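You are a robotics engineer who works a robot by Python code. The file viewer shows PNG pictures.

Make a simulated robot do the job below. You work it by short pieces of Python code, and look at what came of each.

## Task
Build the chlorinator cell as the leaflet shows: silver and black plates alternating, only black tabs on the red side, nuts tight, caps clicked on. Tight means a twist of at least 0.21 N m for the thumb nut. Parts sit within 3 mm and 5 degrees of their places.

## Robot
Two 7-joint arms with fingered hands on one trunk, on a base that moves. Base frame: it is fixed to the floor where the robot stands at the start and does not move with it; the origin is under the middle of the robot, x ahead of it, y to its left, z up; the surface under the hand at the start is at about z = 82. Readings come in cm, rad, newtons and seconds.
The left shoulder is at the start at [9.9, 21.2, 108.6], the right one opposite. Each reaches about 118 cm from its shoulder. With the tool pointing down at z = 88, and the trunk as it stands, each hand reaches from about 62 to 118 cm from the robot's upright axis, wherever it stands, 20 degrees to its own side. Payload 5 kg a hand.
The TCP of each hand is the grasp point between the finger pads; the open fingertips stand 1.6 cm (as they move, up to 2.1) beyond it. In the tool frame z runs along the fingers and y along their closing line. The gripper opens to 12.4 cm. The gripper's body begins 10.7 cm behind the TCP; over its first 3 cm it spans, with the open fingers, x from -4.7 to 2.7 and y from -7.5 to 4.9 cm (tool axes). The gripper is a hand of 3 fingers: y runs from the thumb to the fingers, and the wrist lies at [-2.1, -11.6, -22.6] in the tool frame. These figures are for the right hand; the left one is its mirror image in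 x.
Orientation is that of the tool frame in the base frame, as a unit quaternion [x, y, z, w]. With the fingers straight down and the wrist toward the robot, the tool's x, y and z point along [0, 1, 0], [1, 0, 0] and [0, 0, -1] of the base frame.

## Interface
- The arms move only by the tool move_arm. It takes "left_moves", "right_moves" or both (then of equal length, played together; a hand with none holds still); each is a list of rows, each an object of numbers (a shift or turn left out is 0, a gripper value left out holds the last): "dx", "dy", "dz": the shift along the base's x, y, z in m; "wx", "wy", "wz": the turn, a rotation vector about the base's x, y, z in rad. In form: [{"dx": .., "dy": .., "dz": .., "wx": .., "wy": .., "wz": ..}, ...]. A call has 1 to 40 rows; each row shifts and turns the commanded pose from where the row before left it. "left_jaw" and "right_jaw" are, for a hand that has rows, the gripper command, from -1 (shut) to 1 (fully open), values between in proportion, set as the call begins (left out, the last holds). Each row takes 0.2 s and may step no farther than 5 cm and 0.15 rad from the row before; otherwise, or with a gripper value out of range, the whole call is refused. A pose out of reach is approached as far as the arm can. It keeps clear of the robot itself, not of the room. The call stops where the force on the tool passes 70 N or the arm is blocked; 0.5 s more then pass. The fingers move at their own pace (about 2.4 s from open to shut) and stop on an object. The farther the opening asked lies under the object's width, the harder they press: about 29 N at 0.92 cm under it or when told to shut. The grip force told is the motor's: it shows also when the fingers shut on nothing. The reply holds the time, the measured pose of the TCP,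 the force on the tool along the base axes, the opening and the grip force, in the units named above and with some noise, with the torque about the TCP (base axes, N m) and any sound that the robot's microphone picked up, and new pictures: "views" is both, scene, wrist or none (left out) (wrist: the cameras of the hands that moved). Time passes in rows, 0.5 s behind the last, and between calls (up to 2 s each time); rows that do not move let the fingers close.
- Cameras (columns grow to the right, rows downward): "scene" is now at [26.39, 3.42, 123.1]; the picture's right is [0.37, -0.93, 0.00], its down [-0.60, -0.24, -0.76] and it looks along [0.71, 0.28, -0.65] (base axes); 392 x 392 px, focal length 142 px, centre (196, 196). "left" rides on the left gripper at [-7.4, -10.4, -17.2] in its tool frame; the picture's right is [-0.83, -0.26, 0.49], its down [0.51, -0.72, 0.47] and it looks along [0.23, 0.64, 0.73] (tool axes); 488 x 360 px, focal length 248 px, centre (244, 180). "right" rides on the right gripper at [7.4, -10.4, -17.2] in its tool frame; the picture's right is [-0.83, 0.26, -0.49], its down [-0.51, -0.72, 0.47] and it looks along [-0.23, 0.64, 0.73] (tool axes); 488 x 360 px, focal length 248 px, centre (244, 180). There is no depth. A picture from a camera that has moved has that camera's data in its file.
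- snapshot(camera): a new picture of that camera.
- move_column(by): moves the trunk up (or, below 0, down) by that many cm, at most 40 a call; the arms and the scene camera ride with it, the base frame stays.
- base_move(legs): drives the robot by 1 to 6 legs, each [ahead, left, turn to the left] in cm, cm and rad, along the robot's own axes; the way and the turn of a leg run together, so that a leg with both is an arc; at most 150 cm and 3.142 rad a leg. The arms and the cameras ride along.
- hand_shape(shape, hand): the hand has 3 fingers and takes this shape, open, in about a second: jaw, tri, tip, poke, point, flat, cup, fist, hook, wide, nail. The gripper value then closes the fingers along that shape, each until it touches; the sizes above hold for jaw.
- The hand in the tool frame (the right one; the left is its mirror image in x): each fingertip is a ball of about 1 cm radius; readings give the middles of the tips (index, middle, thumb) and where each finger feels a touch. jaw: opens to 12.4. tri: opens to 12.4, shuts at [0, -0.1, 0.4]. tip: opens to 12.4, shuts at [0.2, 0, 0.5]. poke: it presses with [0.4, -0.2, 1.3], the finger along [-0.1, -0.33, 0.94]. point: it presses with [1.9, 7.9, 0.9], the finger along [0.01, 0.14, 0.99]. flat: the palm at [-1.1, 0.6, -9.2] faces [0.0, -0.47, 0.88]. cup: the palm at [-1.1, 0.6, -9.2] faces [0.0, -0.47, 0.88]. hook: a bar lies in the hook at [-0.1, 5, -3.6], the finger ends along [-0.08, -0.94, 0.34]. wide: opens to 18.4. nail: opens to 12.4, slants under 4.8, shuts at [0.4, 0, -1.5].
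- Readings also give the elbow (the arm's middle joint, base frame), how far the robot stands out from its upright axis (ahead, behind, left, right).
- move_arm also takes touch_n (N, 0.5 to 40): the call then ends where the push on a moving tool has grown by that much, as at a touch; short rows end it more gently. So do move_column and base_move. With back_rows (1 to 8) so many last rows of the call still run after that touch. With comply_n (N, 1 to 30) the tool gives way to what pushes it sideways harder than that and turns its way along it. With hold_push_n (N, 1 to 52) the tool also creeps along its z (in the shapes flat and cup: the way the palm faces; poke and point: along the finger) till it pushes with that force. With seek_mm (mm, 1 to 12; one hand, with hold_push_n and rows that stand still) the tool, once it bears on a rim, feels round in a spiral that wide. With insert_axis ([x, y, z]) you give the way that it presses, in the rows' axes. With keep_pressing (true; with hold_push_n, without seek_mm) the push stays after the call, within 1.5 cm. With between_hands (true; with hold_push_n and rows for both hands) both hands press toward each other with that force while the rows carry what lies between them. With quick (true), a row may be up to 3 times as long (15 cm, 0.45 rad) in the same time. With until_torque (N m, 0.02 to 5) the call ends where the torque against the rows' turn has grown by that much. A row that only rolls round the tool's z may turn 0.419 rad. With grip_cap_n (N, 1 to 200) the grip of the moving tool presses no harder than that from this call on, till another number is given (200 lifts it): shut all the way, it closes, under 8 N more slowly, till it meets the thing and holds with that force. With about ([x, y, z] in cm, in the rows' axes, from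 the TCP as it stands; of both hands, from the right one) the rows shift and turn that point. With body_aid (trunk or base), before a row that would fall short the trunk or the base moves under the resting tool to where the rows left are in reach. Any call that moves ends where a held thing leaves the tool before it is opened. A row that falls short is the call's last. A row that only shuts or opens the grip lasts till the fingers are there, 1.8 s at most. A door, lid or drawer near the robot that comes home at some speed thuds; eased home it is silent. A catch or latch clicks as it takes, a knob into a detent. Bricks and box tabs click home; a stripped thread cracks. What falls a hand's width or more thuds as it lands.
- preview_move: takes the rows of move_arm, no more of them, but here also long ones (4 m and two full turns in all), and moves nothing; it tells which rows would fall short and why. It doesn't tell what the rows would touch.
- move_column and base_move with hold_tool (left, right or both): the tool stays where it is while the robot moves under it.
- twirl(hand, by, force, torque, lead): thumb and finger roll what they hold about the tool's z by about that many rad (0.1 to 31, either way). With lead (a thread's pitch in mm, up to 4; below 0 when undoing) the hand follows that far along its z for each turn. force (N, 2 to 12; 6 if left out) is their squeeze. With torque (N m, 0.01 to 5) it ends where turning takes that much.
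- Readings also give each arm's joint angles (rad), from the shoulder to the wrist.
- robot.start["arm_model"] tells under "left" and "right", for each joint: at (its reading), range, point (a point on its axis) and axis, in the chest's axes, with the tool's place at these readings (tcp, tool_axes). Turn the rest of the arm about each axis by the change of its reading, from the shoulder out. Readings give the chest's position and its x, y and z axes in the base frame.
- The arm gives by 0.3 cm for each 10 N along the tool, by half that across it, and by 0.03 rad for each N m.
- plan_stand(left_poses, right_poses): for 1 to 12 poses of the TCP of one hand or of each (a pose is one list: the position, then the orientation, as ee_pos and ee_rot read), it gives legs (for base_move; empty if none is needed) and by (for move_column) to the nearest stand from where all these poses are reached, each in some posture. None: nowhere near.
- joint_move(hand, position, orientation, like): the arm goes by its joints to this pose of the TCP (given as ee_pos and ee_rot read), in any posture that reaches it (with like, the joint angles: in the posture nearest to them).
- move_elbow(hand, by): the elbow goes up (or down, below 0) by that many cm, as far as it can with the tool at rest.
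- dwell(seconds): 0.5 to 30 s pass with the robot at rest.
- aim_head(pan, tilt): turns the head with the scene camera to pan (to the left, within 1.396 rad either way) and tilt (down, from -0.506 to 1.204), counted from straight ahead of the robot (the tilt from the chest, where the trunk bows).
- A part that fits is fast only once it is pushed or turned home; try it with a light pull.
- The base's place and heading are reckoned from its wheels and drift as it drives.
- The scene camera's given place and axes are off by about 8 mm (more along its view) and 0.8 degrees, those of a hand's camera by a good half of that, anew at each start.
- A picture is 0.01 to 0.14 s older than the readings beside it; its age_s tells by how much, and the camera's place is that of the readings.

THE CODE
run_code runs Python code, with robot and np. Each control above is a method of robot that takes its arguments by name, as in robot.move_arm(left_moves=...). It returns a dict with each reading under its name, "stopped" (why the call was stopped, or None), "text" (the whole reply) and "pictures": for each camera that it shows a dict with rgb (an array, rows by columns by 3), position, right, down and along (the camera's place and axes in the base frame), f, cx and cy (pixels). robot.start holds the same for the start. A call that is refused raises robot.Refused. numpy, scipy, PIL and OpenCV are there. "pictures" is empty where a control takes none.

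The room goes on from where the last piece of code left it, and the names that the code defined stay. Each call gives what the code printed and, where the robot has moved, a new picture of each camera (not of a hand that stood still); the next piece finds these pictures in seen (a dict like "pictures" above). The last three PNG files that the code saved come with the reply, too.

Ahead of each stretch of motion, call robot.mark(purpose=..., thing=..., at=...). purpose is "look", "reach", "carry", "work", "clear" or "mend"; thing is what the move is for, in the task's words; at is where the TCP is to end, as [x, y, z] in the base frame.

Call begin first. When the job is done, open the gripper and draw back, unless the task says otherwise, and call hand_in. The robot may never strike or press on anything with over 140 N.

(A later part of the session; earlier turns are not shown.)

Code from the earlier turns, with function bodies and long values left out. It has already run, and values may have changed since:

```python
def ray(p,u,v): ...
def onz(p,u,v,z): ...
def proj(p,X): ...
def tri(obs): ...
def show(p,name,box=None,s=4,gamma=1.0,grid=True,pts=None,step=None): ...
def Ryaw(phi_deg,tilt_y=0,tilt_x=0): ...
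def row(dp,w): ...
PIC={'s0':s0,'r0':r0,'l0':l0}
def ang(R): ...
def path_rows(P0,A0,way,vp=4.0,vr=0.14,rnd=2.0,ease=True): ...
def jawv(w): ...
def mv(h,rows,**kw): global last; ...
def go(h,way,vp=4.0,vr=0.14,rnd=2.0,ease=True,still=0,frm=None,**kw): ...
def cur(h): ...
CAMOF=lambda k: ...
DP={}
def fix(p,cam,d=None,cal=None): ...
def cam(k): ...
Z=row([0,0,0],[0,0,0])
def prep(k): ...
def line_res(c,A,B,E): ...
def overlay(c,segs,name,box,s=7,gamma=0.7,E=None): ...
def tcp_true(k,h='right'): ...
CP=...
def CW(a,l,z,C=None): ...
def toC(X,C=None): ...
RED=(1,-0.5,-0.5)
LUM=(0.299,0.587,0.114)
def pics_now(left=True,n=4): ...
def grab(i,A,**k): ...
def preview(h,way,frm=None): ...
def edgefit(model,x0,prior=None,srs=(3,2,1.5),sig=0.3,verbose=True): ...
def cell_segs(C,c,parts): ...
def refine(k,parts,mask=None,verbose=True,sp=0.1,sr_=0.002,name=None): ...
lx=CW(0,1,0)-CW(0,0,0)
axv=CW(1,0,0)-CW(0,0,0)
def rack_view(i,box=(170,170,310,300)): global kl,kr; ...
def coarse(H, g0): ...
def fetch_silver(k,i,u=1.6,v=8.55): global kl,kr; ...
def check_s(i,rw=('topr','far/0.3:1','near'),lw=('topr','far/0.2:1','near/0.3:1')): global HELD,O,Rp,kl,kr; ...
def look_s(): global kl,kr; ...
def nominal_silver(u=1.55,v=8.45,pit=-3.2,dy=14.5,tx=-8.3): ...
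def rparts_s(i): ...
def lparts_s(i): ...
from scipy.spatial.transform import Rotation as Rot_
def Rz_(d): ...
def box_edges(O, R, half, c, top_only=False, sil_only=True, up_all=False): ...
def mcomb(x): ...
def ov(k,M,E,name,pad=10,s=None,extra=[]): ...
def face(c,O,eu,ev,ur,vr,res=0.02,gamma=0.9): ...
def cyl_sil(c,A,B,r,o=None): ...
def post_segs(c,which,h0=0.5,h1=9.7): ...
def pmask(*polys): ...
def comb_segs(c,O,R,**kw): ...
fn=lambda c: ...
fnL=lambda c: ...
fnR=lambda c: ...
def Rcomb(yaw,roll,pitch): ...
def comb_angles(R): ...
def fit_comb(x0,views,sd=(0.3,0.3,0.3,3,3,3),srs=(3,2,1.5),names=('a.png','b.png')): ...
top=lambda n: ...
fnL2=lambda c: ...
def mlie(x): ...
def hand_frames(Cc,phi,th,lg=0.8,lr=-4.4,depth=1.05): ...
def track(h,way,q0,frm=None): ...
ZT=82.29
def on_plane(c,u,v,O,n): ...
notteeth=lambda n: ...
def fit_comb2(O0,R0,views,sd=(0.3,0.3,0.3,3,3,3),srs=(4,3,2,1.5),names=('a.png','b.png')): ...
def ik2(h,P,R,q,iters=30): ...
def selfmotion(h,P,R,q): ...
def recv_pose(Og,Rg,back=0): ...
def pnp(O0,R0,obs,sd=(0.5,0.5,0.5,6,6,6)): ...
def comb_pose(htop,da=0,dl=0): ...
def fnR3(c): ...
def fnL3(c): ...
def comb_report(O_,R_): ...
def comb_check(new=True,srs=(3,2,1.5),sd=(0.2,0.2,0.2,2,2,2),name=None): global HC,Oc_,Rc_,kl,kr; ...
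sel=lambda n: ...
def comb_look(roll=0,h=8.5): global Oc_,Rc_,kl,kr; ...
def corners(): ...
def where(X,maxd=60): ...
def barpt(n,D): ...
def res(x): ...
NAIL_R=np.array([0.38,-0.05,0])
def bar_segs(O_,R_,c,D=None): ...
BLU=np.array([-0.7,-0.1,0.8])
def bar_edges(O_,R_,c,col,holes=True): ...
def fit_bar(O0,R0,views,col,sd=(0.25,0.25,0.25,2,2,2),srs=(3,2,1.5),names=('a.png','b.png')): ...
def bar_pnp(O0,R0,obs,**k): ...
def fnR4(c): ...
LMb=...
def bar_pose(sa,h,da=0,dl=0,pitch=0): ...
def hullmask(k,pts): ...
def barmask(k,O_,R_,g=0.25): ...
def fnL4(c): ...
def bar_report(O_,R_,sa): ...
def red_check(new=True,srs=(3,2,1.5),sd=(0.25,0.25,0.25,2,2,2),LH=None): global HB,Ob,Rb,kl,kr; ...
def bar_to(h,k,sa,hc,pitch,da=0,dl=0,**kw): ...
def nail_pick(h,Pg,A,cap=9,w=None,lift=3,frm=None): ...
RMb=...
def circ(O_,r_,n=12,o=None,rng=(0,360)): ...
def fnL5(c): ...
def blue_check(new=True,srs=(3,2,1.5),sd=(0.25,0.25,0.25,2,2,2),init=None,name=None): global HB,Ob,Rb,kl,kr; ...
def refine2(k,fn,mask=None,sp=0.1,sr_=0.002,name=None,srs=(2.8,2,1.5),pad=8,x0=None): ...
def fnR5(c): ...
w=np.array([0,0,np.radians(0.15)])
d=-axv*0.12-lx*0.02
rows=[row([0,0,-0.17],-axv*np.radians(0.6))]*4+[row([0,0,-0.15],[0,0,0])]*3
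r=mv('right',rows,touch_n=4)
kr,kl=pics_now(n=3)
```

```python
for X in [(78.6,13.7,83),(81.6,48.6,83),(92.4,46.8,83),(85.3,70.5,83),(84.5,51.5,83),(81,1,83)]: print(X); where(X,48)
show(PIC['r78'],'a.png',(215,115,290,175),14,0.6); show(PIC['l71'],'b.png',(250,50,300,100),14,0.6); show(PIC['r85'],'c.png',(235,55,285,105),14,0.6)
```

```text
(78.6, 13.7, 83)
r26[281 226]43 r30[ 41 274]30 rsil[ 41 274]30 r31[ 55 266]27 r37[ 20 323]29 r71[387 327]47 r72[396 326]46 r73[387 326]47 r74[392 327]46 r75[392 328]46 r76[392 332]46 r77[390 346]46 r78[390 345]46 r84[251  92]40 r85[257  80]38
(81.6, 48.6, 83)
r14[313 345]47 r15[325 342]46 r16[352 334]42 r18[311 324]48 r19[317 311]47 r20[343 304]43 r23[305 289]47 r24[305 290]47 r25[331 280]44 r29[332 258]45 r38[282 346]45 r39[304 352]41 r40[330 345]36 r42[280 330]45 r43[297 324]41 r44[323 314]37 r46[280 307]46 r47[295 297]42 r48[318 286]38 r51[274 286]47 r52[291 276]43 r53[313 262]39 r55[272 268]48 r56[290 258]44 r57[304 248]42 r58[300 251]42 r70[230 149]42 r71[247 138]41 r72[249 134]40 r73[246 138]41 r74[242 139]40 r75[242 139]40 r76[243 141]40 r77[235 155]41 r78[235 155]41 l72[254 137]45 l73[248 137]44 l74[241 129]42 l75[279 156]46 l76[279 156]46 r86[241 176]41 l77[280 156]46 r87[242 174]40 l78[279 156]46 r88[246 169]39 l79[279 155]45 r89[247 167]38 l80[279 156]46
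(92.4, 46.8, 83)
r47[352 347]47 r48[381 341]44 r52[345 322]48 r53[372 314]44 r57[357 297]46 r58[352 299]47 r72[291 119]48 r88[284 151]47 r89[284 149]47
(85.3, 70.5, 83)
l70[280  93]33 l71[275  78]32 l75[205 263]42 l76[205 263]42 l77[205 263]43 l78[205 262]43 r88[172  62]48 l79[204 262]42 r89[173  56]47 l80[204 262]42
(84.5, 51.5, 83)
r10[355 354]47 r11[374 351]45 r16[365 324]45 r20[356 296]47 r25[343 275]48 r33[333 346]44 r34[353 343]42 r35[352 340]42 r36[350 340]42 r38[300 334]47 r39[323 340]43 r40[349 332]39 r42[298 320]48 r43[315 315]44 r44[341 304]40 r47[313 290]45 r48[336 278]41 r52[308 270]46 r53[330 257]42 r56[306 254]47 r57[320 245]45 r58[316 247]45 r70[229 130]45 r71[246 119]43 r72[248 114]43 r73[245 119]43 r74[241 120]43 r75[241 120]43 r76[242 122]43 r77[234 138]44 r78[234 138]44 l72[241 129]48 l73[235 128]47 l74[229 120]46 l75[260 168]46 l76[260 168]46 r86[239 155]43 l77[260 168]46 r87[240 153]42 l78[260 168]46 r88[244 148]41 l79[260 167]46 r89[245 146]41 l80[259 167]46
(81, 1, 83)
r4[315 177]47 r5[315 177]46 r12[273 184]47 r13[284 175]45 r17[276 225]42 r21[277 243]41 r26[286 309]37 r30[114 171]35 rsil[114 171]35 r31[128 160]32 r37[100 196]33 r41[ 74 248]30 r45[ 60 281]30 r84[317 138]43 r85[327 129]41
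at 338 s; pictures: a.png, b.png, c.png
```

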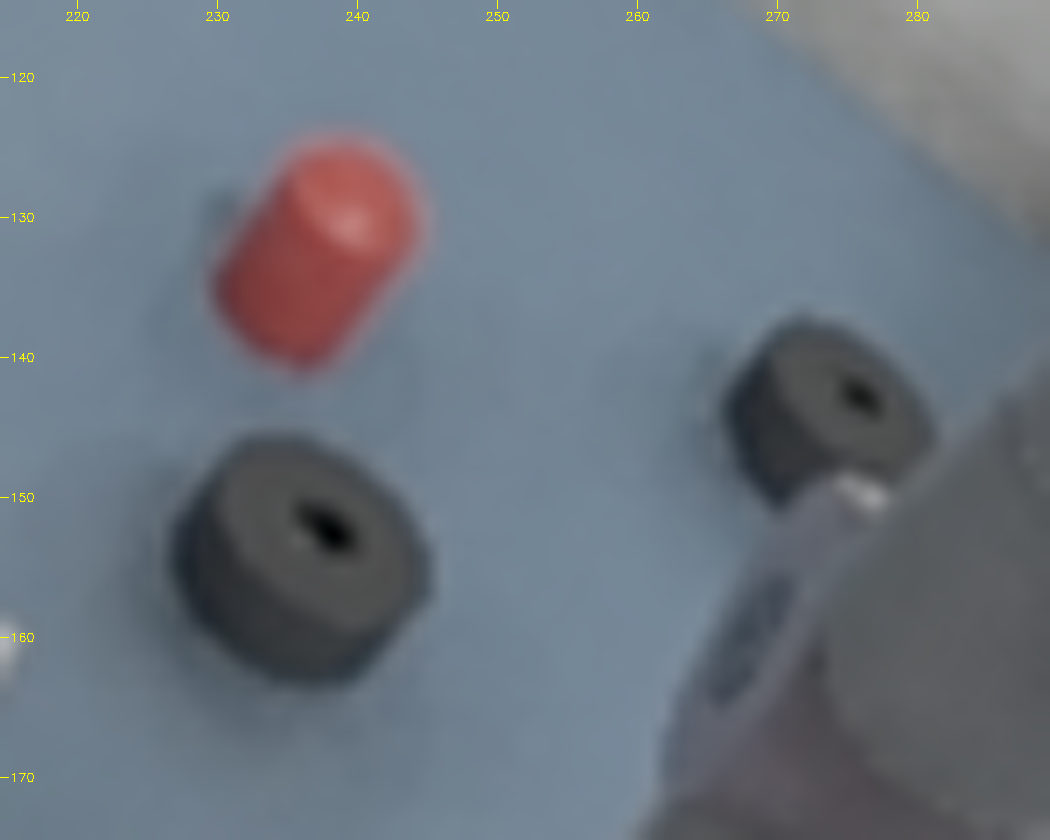

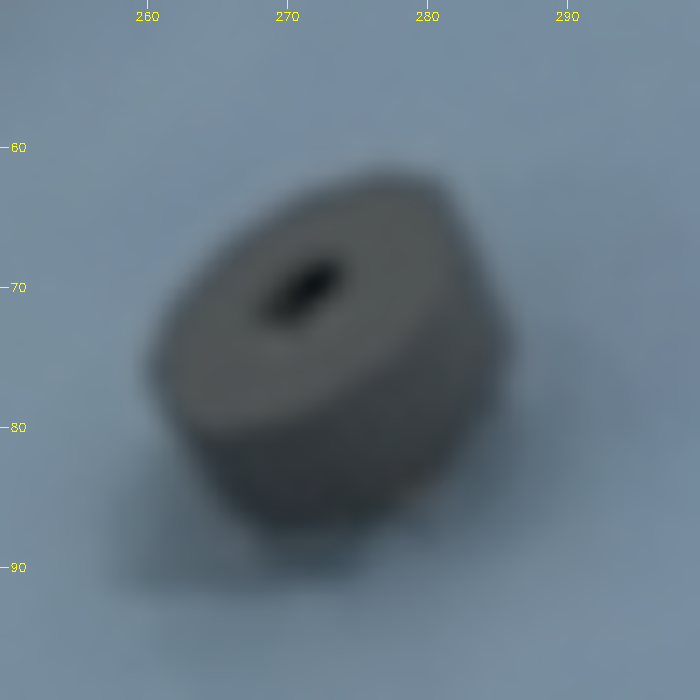

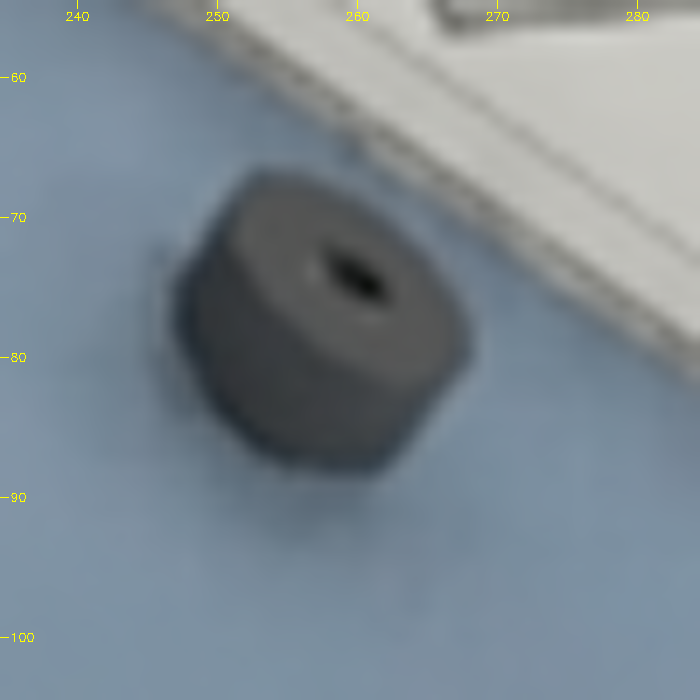

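```python
def cyl_edges(c,O_,ax,r_,H_,o=None,n=7,bottom=True):
    # O_ bottom centre, ax unit axis; silhouette of a cylinder seen from above
    o=dict(o or dict(ch=LUM),trim=0.2,spacing=0.8); C=c['position']-O_; v_=C-ax*(C@ax); d=np.linalg.norm(v_); v_/=d; w_=np.cross(ax,v_); t0=np.arccos(min(r_/d,0.99))
    pt=lambda t,h,k=1:O_+ax*h+r_*k*(np.cos(t)*v_+np.sin(t)*w_); out=[]
    ts=np.linspace(t0,2*np.pi-t0,n+1); k=1/np.cos((ts[1]-ts[0])/2)**0.67
    out+=[(pt(a,H_,k),pt(b,H_,k),o) for a,b in zip(ts[:-1],ts[1:])]
    out+=[(pt(s*t0,0.1*H_),pt(s*t0,0.9*H_),o) for s in (1,-1)]
    if bottom:
        ts=np.linspace(-t0,t0,n+1); k=1/np.cos((ts[1]-ts[0])/2)**0.67; out+=[(pt(a,0,k),pt(b,0,k),o) for a,b in zip(ts[:-1],ts[1:])]
    return out
EZ=np.array([0,0,1.])
def fit_cyl(ks,X0,r0,H0,free=True,o=None,masks={},names=(),srs=(4,3,2,1.5),z0=None,holes={}):
    z0=z0 or ZT
    def m_(x): return [(c,A,B,dict(oo,mask=masks.get(k))) for k,c in [(k,prep(k)) for k in ks] for A,B,oo in cyl_edges(c,np.r_[x[:2],z0],EZ,x[2],x[3],o)]
    s=0.3 if free else 0.003
    x,E=edgefit(m_,[*X0,r0,H0],lambda x:(x[2:]-[r0,H0])/s,srs=srs,verbose=False); M=m_(x)
    rs=np.concatenate([line_res(*s_[:3],e) for s_,e in zip(M,E) if len(e)]); print(ks,x,'rms %.2f n %d'%(np.sqrt((rs**2).mean()),len(rs)))
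    for k,nm in zip(ks,names): ov(k,M,E,nm,pad=8,s=14)
    return x
NUT={}
NUT['B']=fit_cyl(['r78','r71','l74','l78','l72'],onz(cam('r78'),237.8,152,83.8)[:2],1.35,1.5,names=('a.png',))
NUT['C']=fit_cyl(['r72','r71','l74','l78'],onz(cam('r78'),275.8,142.7,83.8)[:2],1.35,1.5)
NUT['D']=fit_cyl(['r78','r86','l71','l70'],onz(cam('l71'),271.2,70.3,83.8)[:2],1.35,1.5)
NUT['A']=fit_cyl(['r85','r84','r31','r30'],onz(cam('r85'),260,74.3,83.8)[:2],1.35,1.5,names=('b.png',))
CAPR=fit_cyl(['r78','r71','l74','l78','l72'],onz(cam('r78'),239.7,128.3,84.3)[:2],0.85,2.0,o=dict(ch=RED))
CAPB=fit_cyl(['r31','r30','r41','r45'],[81,1],0.85,2.0,o=dict(ch=BLU))
show(PIC['l78'],'c.png',(165,0,350,200),5,0.8)
```

```text
['r78', 'r71', 'l74', 'l78', 'l72'] [81.71 48.69  1.35  1.43] rms 0.56 n 306
['r72', 'r71', 'l74', 'l78'] [92.55 46.79  1.4   1.3 ] rms 0.44 n 210
['r78', 'r86', 'l71', 'l70'] [85.07 70.54  1.39  1.72] rms 0.56 n 276
['r85', 'r84', 'r31', 'r30'] [78.79 13.74  1.44  1.47] rms 0.67 n 350
['r78', 'r71', 'l74', 'l78', 'l72'] [85.75 52.01  0.91  2.19] rms 0.26 n 265
['r31', 'r30', 'r41', 'r45'] [80.76  0.67  1.44  2.  ] rms 0.43 n 42
at 338 s; pictures: a.png, b.png, c.png
```

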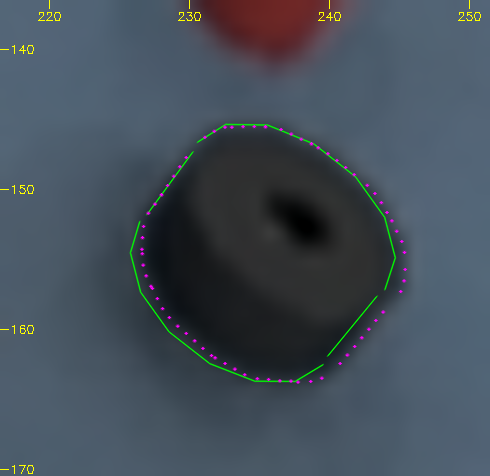

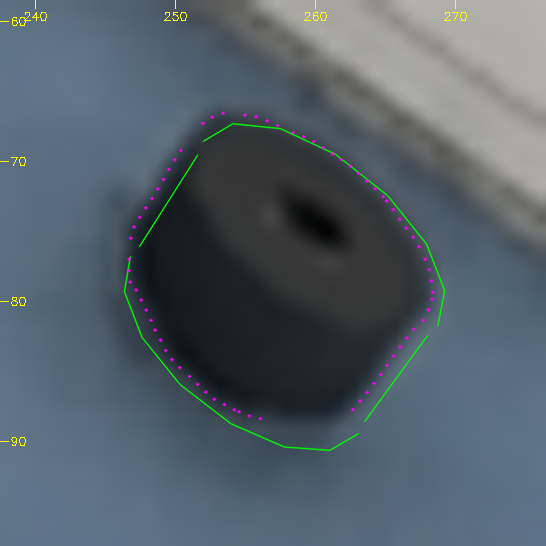

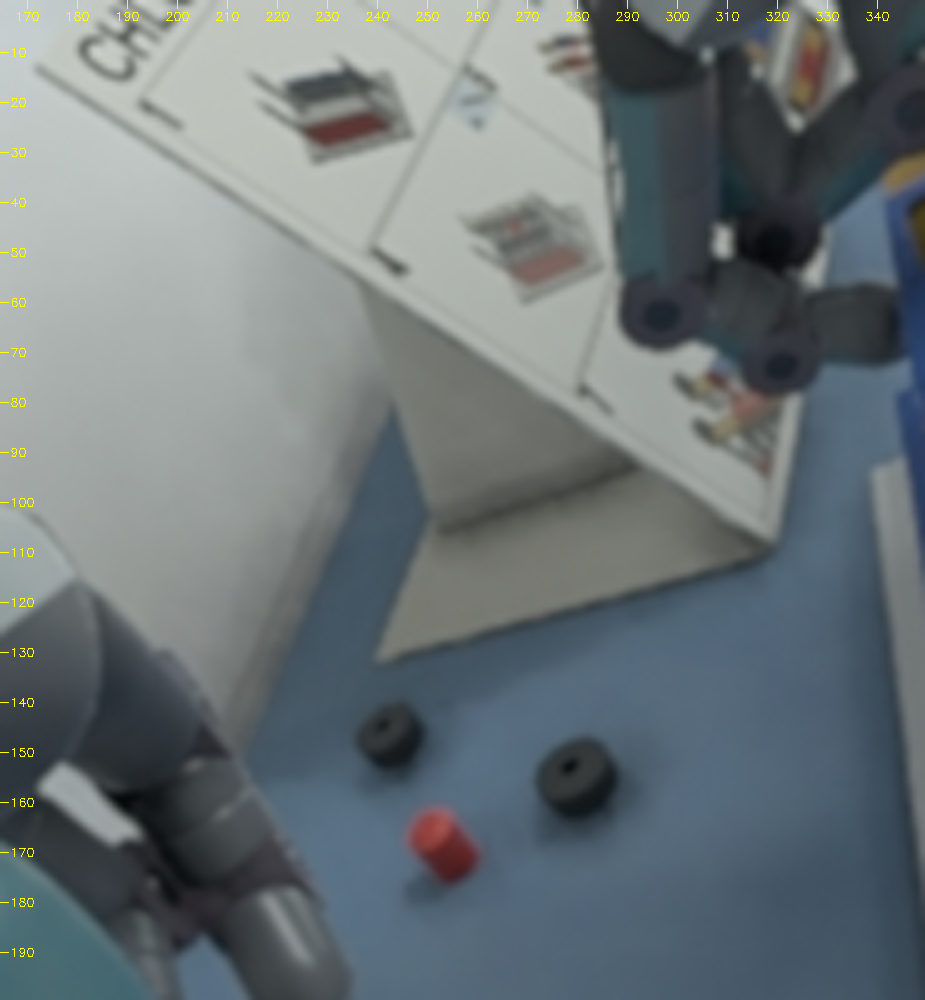

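```python
c_=cam('l78')
for uv in [(240,132),(320,109),(211,150),(243,80),(250,105)]: print(uv,onz(c_,*uv,ZT))
X,e_=tri([(c_,171,13),(cam('r70'),425,45),(cam('r86'),447,80)]); print('top left',X,e_); LTOP=X
CAPB=fit_cyl(['r31','r30','r41','r45'],onz(cam('r31'),128,160,83.3)[:2],0.9,2.2,free=False,o=dict(ch=BLU),names=('a.png',),srs=(6,4,3,2))
show(PIC['r31'],'b.png',(90,110,170,190),10,0.8)
```

```text
(240, 132) [97.03 41.49 82.29]
(320, 109) [78.6  36.33 82.29]
(211, 150) [103.45  47.14  82.29]
(243, 80) [109.88  20.11  82.29]
(250, 105) [99.53 32.2  82.29]
top left [ 93.33  40.25 108.64] [array([-0. , -0.2]), array([-0.8,  1.2]), array([ 0.6, -1.1])]
['r31', 'r30', 'r41', 'r45'] [81.36  0.68  0.9   2.2 ] rms 0.77 n 56
at 338 s; pictures: a.png, b.png
```

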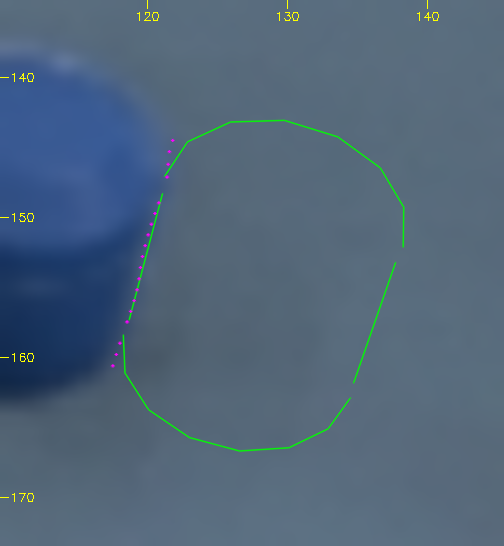

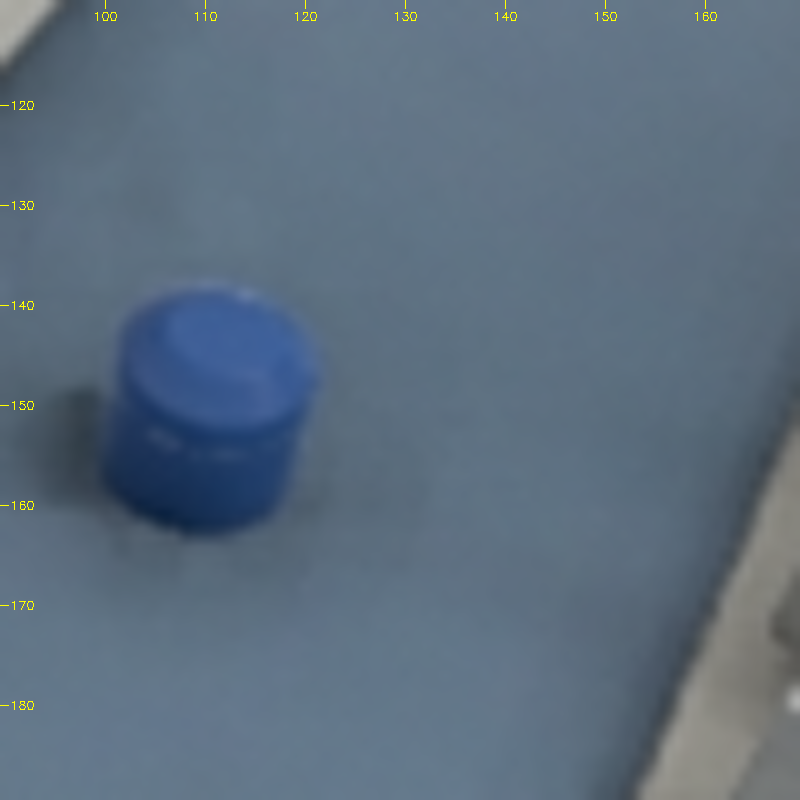

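```python
CAPB=fit_cyl(['r31','r30','r41','r45'],onz(cam('r31'),111,145,84.4)[:2],0.9,2.2,free=False,o=dict(ch=BLU),srs=(4,3,2))
AnA=np.array([100,0,0.]); PnA=np.r_[NUT['A'][:2],ZT]-Ryaw(*AnA)@NAIL_R
P,R=cur('right'); A0=ang(R)
robot.mark(purpose='clear',thing='blue bus bar',at=[float(v_) for v_ in P+[0,0,6]])
r=mv('right',[row(axv*0.15,[0,0,0]),row(axv*0.2+[0,0,0.1],[0,0,0]),row(axv*0.1+[0,0,0.4],[0,0,0]),row([0,0,0.8],[0,0,0])],jaw=jawv(2.7),grip_cap_n=200); print(r.get('right_touch'))
robot.mark(purpose='reach',thing='thumb nut',at=[float(v_) for v_ in PnA+[0,0,-0.7]])
P,R=cur('right'); way=[(np.r_[P[:2],99],A0),(np.array([75,22,99.]),np.array([85,0,0.])),(PnA+[0,0,9],AnA),(PnA+[0,0,3.3],AnA)]
preview('right',way+[(PnA+[0,0,-0.7],AnA)])
r=go('right',way,frm=(P,R),vp=2.8,vr=0.14,rnd=3,still=2,jaw=jawv(3.8)); print(r['right_elbow'],r['right_fingertips'])
kr,kl=pics_now(n=4)
xn=fit_cyl([kr],NUT['A'][:2],1.38,1.5,free=False,masks={kr:RMb},names=('a.png',)); show(PIC[kl],'b.png',(320,0,488,170),6,0.75)
```

```text
['r31', 'r30', 'r41', 'r45'] [82.96  1.56  0.92  2.2 ] rms 0.68 n 359
t=339.3 right P=[67.13 43.73 93.61] ang=[21.83 -3.17 -1.04] F=[-0.7  0.   0.1] T=[-0.01  0.02  0.  ] open=2.93 grip=0.0 stop=None
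   > right joints allow a turn about the tool's z of: [0.524, -1.92]
None
5 every row is in reach
t=343.3 right P=[79.15 14.03 85.56] ang=[100.21  -0.12  -0.1 ] F=[-0.6 -0.3  0.6] T=[-0.02 -0.02  0.03] open=3.72 grip=0.1 stop=None
   > right joints allow a turn about the tool's z of: [3.84, -2.094]
[56.18, -31.54, 101.63] [[0.41, 2.98, -1.38], [-1.25, -0.41, -5.68], [0.38, -2.82, -1.72]]
['r90'] [78.49 13.94  1.38  1.5 ] rms 0.38 n 88
at 343 s; pictures: scene, right, a.png, b.png
```

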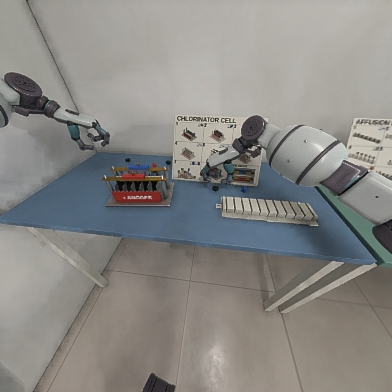

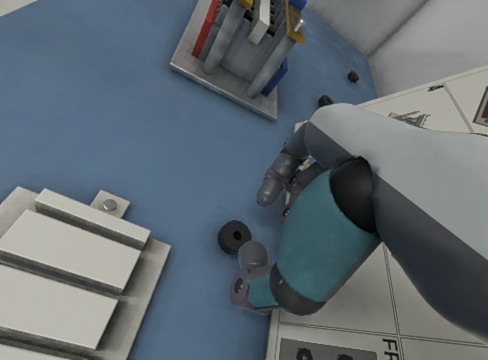

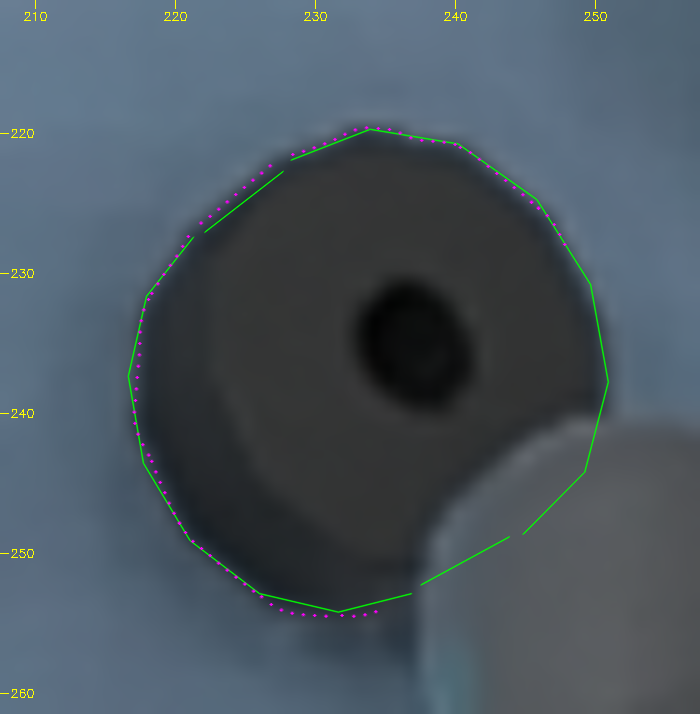

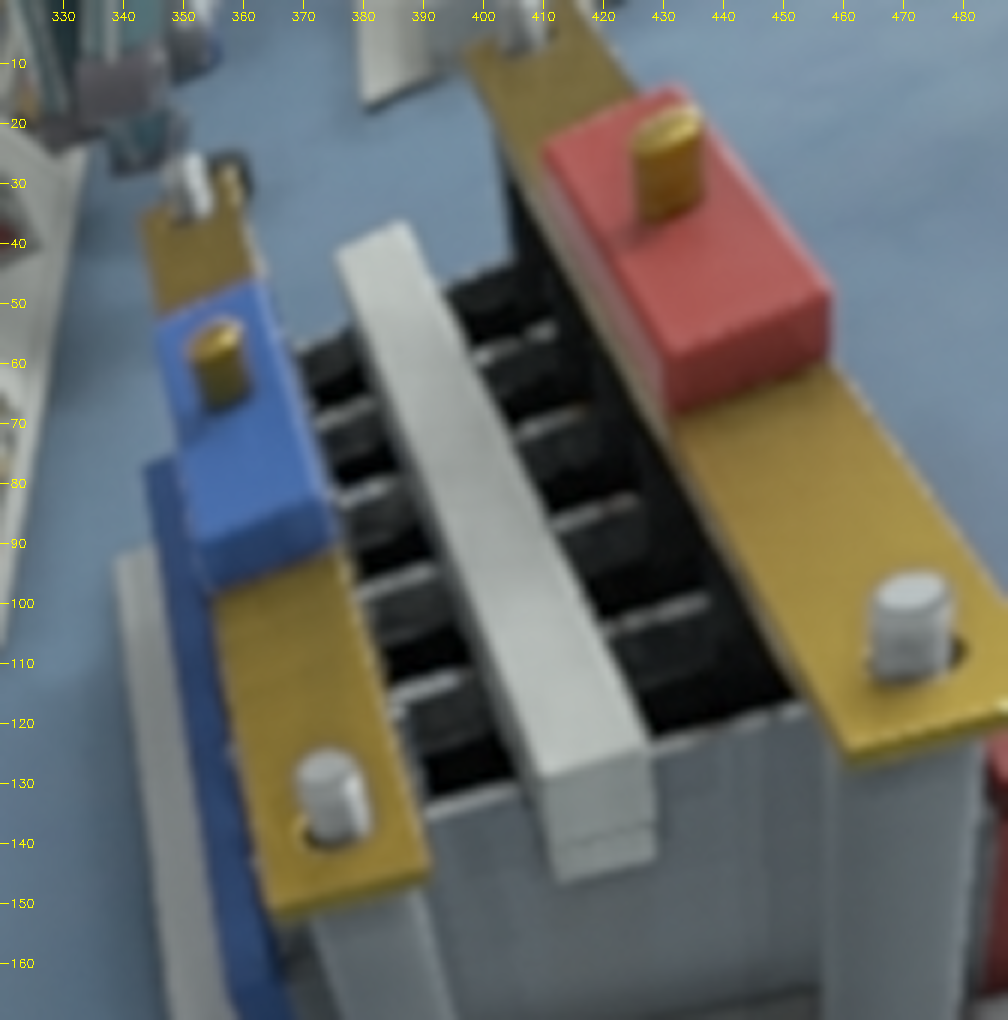

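```python
Pg=np.r_[xn[:2],ZT]-Ryaw(*AnA)@NAIL_R
r=nail_pick('right',Pg,AnA,cap=6,lift=0)
def stud(sa,sl,h): return CW(sa*3.4,sl*10.6,h)
P,R=cur('right'); HN=np.array([0.38,-0.15,P[2]-ZT]); print(HN)
if r['right_opening']>2:
    Pt=stud(1,-1,12.3)-Ryaw(*AnA)@HN
    robot.mark(purpose='carry',thing='thumb nut',at=[float(v_) for v_ in Pt-[0,0,1.2]])
    rows=[row([0,0,0.8],[0,0,0])]*2+path_rows(P+[0,0,1.6],ang(R),[(P+[-0.8,1.5,11],AnA),(np.r_[Pt[:2]-lx[:2]*4,97.3],AnA),(Pt+[0,0,1.5],AnA),(Pt,AnA)],vp=2.4,rnd=3)+[Z]*3
    r=mv('right',rows); print(r.get('right_touch'),r['right_fingertips'])
kr,kl=pics_now(n=5); show(PIC[kr],'a.png',(150,130,330,310),6,0.6); show(PIC[kl],'b.png',(320,0,400,80),12,0.6)
```

```text
t=344.3 right P=[78.78 13.91 82.64] ang=[100.21   0.02   0.23] F=[-0.2 -0.4 -0.7] T=[ 0.   -0.03  0.06] open=3.72 grip=0.2 stop=None
   > right joints allow a turn about the tool's z of: [3.665, -2.094]
trim [ 0.05  0.1  -0.  ]
t=346.0 right P=[78.82 14.02 81.59] ang=[100.1   -0.1    0.12] F=[0.1 0.  0.8] T=[0. 0. 0.] open=3.74 grip=0.0 stop=stopped in row 6 (right hand): the force on the tool changed by as much as was asked; the commanded pose now lies on the row's line, as far along as the tool got
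   > right joints allow a turn about the tool's z of: [3.665, -2.094]
   > stopped in row 6 (right hand): the force on the tool changed by as much as was asked; the commanded pose now lies on the row's line, as far along as the tool got
[[0.92, 2.41, -0.43], None, None]
t=348.1 right P=[78.69 13.97 81.49] ang=[100.21  -0.1    0.12] F=[-1.3 -0.5  3.5] T=[0.02 0.03 0.  ] open=2.44 grip=6.0 stop=None
   > right joints allow a turn about the tool's z of: [3.665, -2.094]
[[0.49, 2.13, -1.49], [-1.39, -0.35, -6.93], [0.34, -2.38, -1.74]] [[0.61, 1.41, -1.29], None, [0.28, -1.5, -1.71]]
[ 0.38 -0.15 -0.9 ]
t=352.0 right P=[70.64 34.28 94.68] ang=[100.21  -0.09   0.24] F=[0.3 0.4 0.4] T=[-0.01  0.02 -0.02] open=2.4 grip=5.9 stop=None
   > right joints allow a turn about the tool's z of: [2.793, -1.047]
[[0.5, 1.41, -1.47], None, [0.29, -1.49, -1.63]] [[0.49, 2.13, -1.49], [-1.39, -0.35, -6.93], [0.28, -2.25, -1.7]]
at 352 s; pictures: scene, right, a.png, b.png
```

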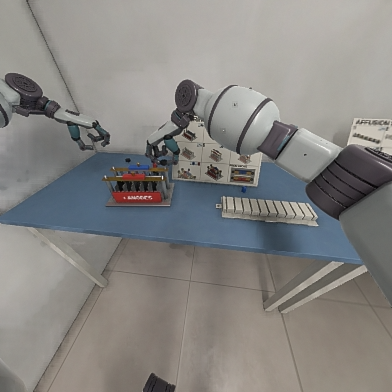

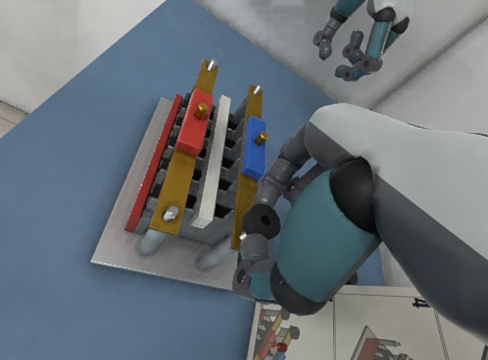

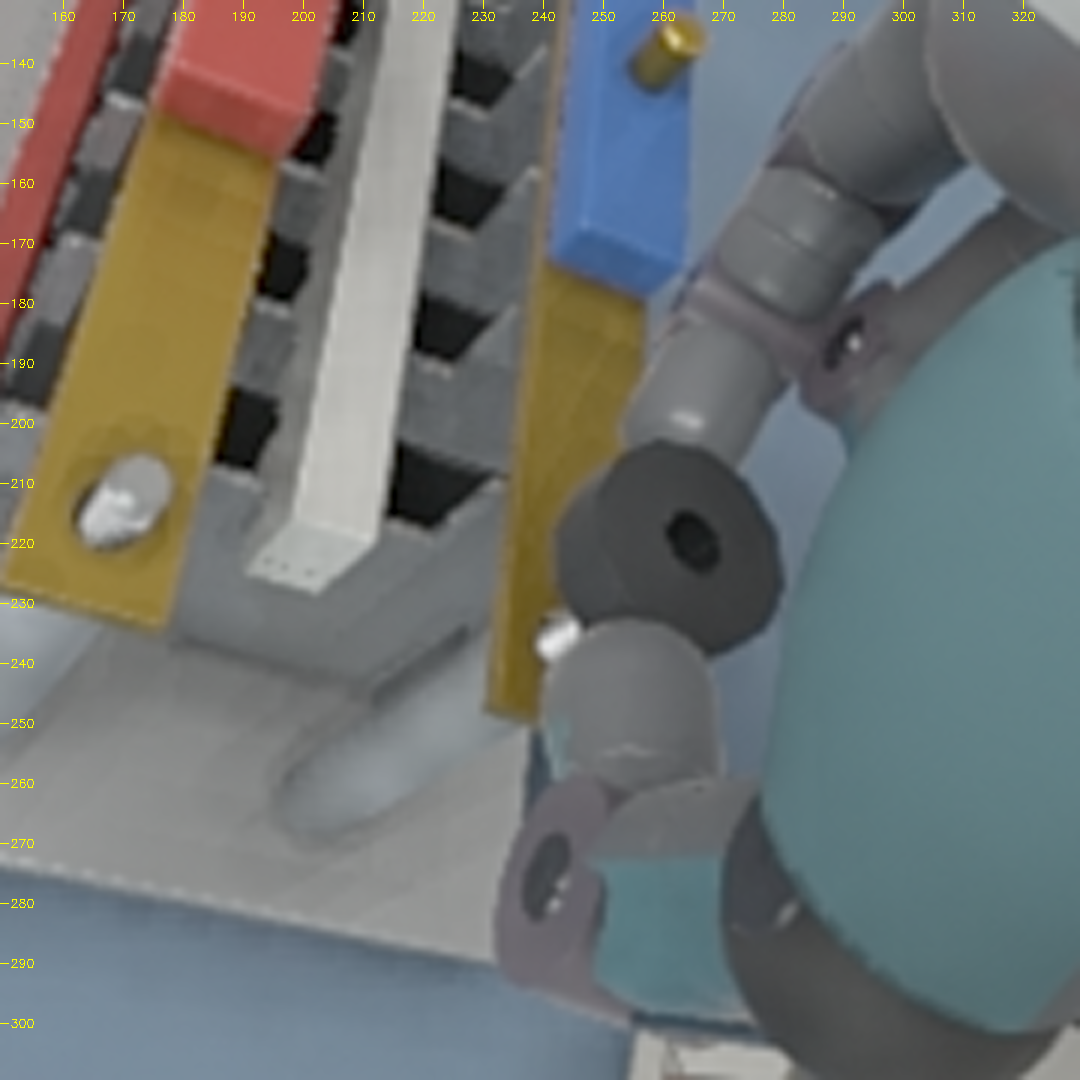

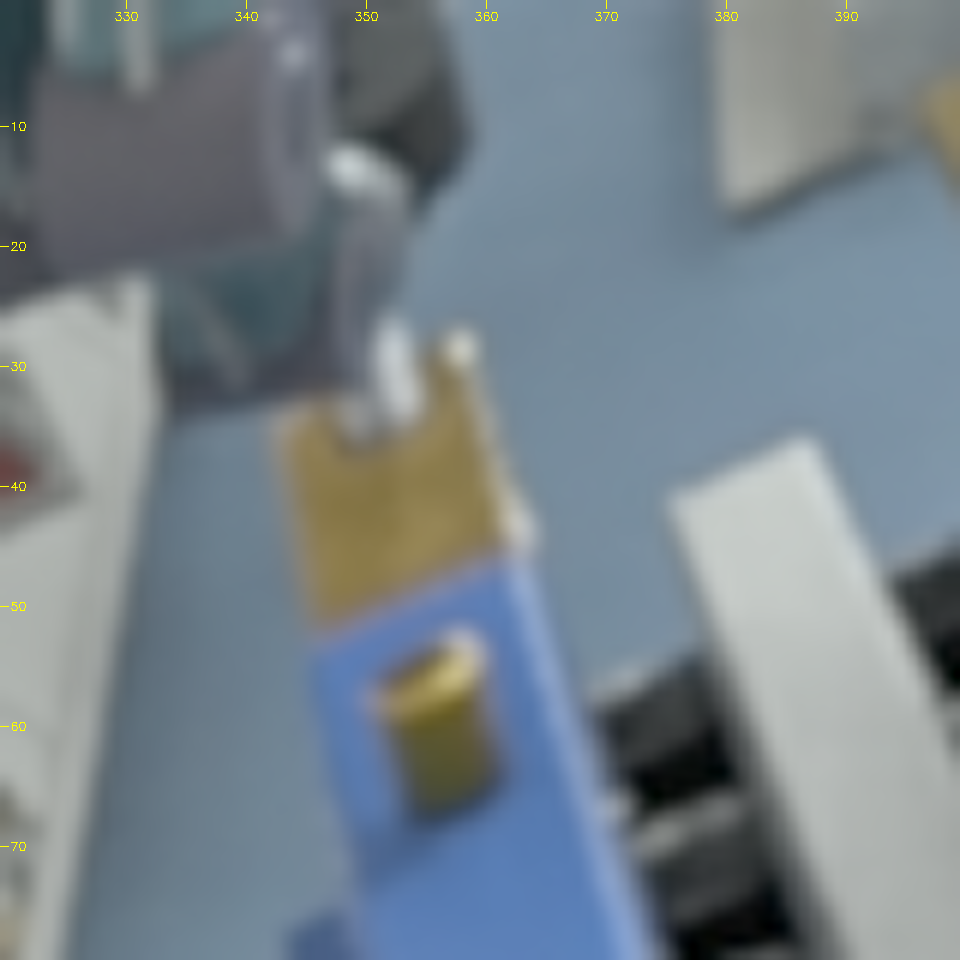

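```python
def handmask(k,h):
    return RMb if h=='right' else LMb
def occl(k): # parts that hide the cell's reference edges
    return barmask(k,*bar_pose(-1,9.8),g=0.4)|barmask(k,*bar_pose(1,9.8),g=0.4)
def vis_segs(c,segs): return segs
def stud_top(c,sa,sl,ch=None):
    return cyl_edges(c,stud(sa,sl,10.2),EZ,0.4,1.1,dict(ch=BLU if ch is None else ch,minG=3),n=4,bottom=False)
def fnR6(c): return cell_segs(CP,c,['rtoC','rLt','rRt','bRall','bN'])+post_segs(c,[(1,-1,0.5,9),(-1,-1,0.5,9)])
def refine3(k,fn,mask,studs,name=None):
    mk=mask|occl(k)
    prep(k)
    def m_(x):
        c=fix(PIC[k],CAMOF(k),x); return [(c,A,B,dict(o,mask=mk)) for A,B,o in fn(c)]+[(c,A,B,dict(o,mask=mask)) for s in studs for A,B,o in stud_top(c,*s)]
    x,E=edgefit(m_,DP.get(k[0]+str(int(k[1:])-1),np.zeros(6))*0.5,lambda x:np.r_[x[:3]/0.12,x[3:]/0.002],srs=(3.5,2.5,1.5),verbose=False); DP[k]=x; M=m_(x)
    rs=np.array([np.median(line_res(*s[:3],e)) for s,e in zip(M,E) if len(e)]); print(k,'dp',x*[1,1,1,57,57,57],'n',len(rs),'rms',round(float(np.sqrt((rs**2).mean())),2),np.round(rs,1))
    if name: ov(k,M,E,name,pad=25,extra=[(A,B,(0,255,255)) for sa in (-1,1) for sl in (-1,1) for z_ in (10.2,11.3) for A,B,o in circ(stud(sa,sl,z_),0.4,10)])
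refine3(kr,fnR6,RMb|pmask([(238,200),(285,200),(285,245),(238,245)]),[(-1,-1)],name='a.png')
def hole_px(k,uv,rad=7):
    Y=np.asarray(PIC[k]['rgb'])@LUM; u,v_=uv
    for it in range(3):
        yy,xx=np.mgrid[int(round(v_))-rad:int(round(v_))+rad+1,int(round(u))-rad:int(round(u))+rad+1]; p=Y[yy,xx]; d=np.hypot(xx-u,yy-v_); bg=np.median(p[(d>rad-1.5)&(d<=rad)]); lo=np.percentile(p[d<3],30)
        w=np.clip((bg-p)/(bg-lo)*1.25-0.25,0,1)*(d<=rad-0.5); u,v_=(w*xx).sum()/w.sum(),(w*yy).sum()/w.sum()
    return np.array([u,v_])
uv=hole_px(kr,(265,219.8)); P,R=tcp_true(kr); X=on_plane(cam(kr),*uv,P+R@[0,-0.06,0],R[:,1]); print(uv,R.T@(X-P),toC(X))
def fit_nut(k,h,top,mask,name=None,r_=1.38,H_=1.5,o=None,ysd=0.04):
    P,R=tcp_true(k,h); c=prep(k); top=np.array(top,float)
    def pose_(x): ax=R@(Rot_.from_rotvec([x[3],x[4],0]).as_matrix()@[0,0,-1.]); T_=P+R@x[:3]; return T_-ax*H_,ax
    m_=lambda x:[(c,A,B,dict(oo,mask=mask)) for A,B,oo in cyl_edges(c,*pose_(x),x[5],H_,o,n=6)]
    def pri(x):
        z=[(x[1]-top[1])/ysd,(x[0]-top[0])/0.3,(x[2]-top[2])/0.2,x[3]/0.05,x[4]/0.06,(x[5]-r_)/0.03]
        return np.r_[z,(proj(c,P+R@x[:3])-uv)/0.12] if o is None else np.array(z)
    x,E=edgefit(m_,[*top,0,0,r_],pri,srs=(3,2,1.5),verbose=False); O_,ax=pose_(x); print('in hand',x[:3],'tilt',np.degrees(x[3:5]),'r %.2f'%x[5],'bottom',toC(O_),'axis',np.degrees([ax@axv,ax@lx]))
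    if name: ov(k,m_(x),E,name,pad=14,s=12)
    return O_,ax
On,an=fit_nut(kr,'right',R.T@(X-P),pmask([(238,260),(243,234),(256,229),(270,238),(272,262)]),'b.png')
```

```text
r91 dp [-0.02 -0.21  0.2  -0.09  0.09 -0.01] n 15 rms 0.4 [-0.4  0.   0.2 -0.2  0.2  0.2  1.1 -0.2 -0.   0.1  0.   0.   0.1  0.5 -0.7]
[265.06 219.74] [ 0.44 -0.06 -2.62] [  3.15 -10.53  14.13]
in hand [ 0.45 -0.06 -2.63] tilt [ 1.55 -2.67] r 1.42 bottom [  3.2  -10.58  12.65] axis [-2.18  2.15]
at 352 s; pictures: a.png, b.png
```

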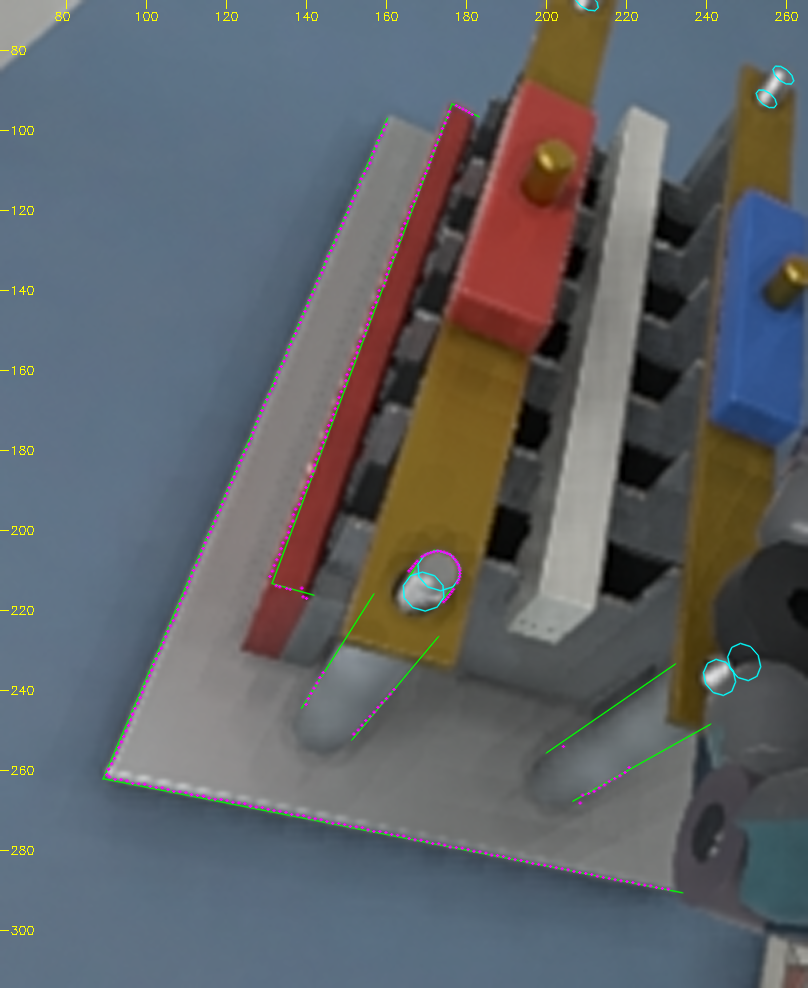

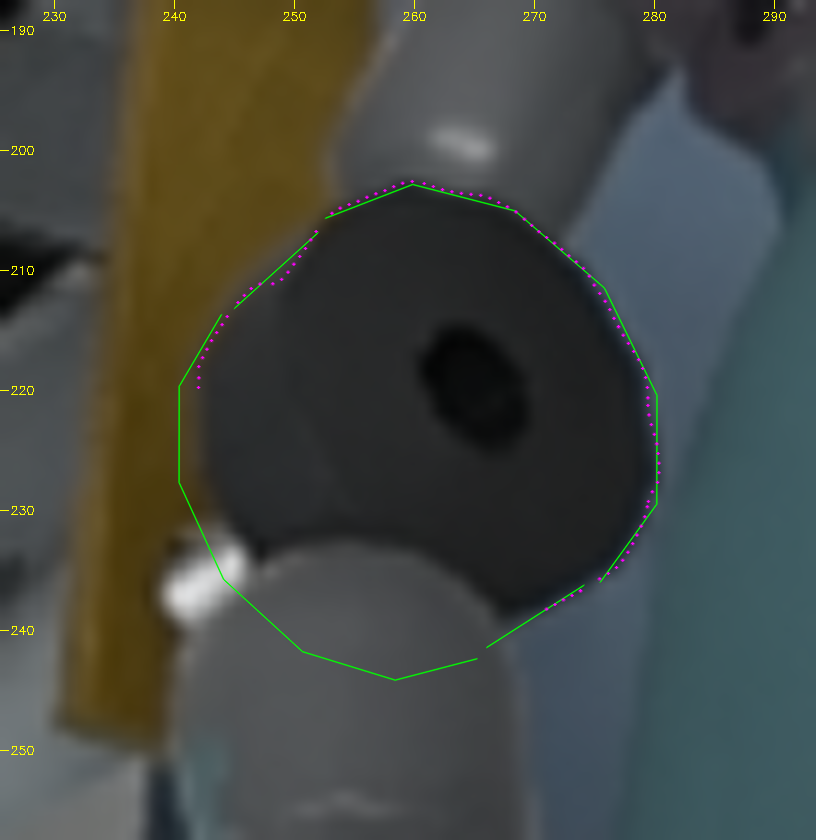

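```python
def fnL6(c): return cell_segs(CP,c,['bLL'])+post_segs(c,[(1,1,0.5,8.5),(-1,1,0.5,8)])+[(CW(8.03,-13,0),CW(8.03,13,0),dict(ch=LUM)),(CW(8.03,-13,0),CW(6.5,-13,0),dict(ch=LUM)),(CW(6.05,9.18,0),CW(6.05,9.18,5.18),dict(ch=BLU))]
refine3(kl,fnL6,pmask([(300,0),(360,0),(352,34),(300,34)]),[(1,1),(-1,1)],name='a.png')
cl=cam(kl); segs=[]
for dz,col in ((0,(0,255,0)),(0.3,(255,0,255))):
    d_=ray(cam(kr),*uv); O_=On+d_*dz/abs(d_[2]); print(toC(O_)); segs+=[(A,B,col) for A,B,o in cyl_edges(cl,O_,EZ,1.38,1.5,n=8)]
segs+=[(A,B,(0,255,255)) for A,B,o in cyl_edges(cl,stud(1,-1,10.2),EZ,0.4,1.1,n=4)]
overlay(cl,segs,'b.png',(330,0,372,42),22,0.6)
```

```text
l82 dp [-0.06 -0.03 -0.04  0.   -0.11  0.13] n 20 rms 0.32 [ 0.4  0.4 -0.4  0.4 -0.5 -0.2  0.1 -0.1 -0.   0.1  0.2  0.1  0.6 -0.5 -0.6  0.   0.2 -0.1  0.1 -0.2]
[  3.2  -10.58  12.65]
[  3.39 -10.41  12.35]
at 352 s; pictures: a.png, b.png
```

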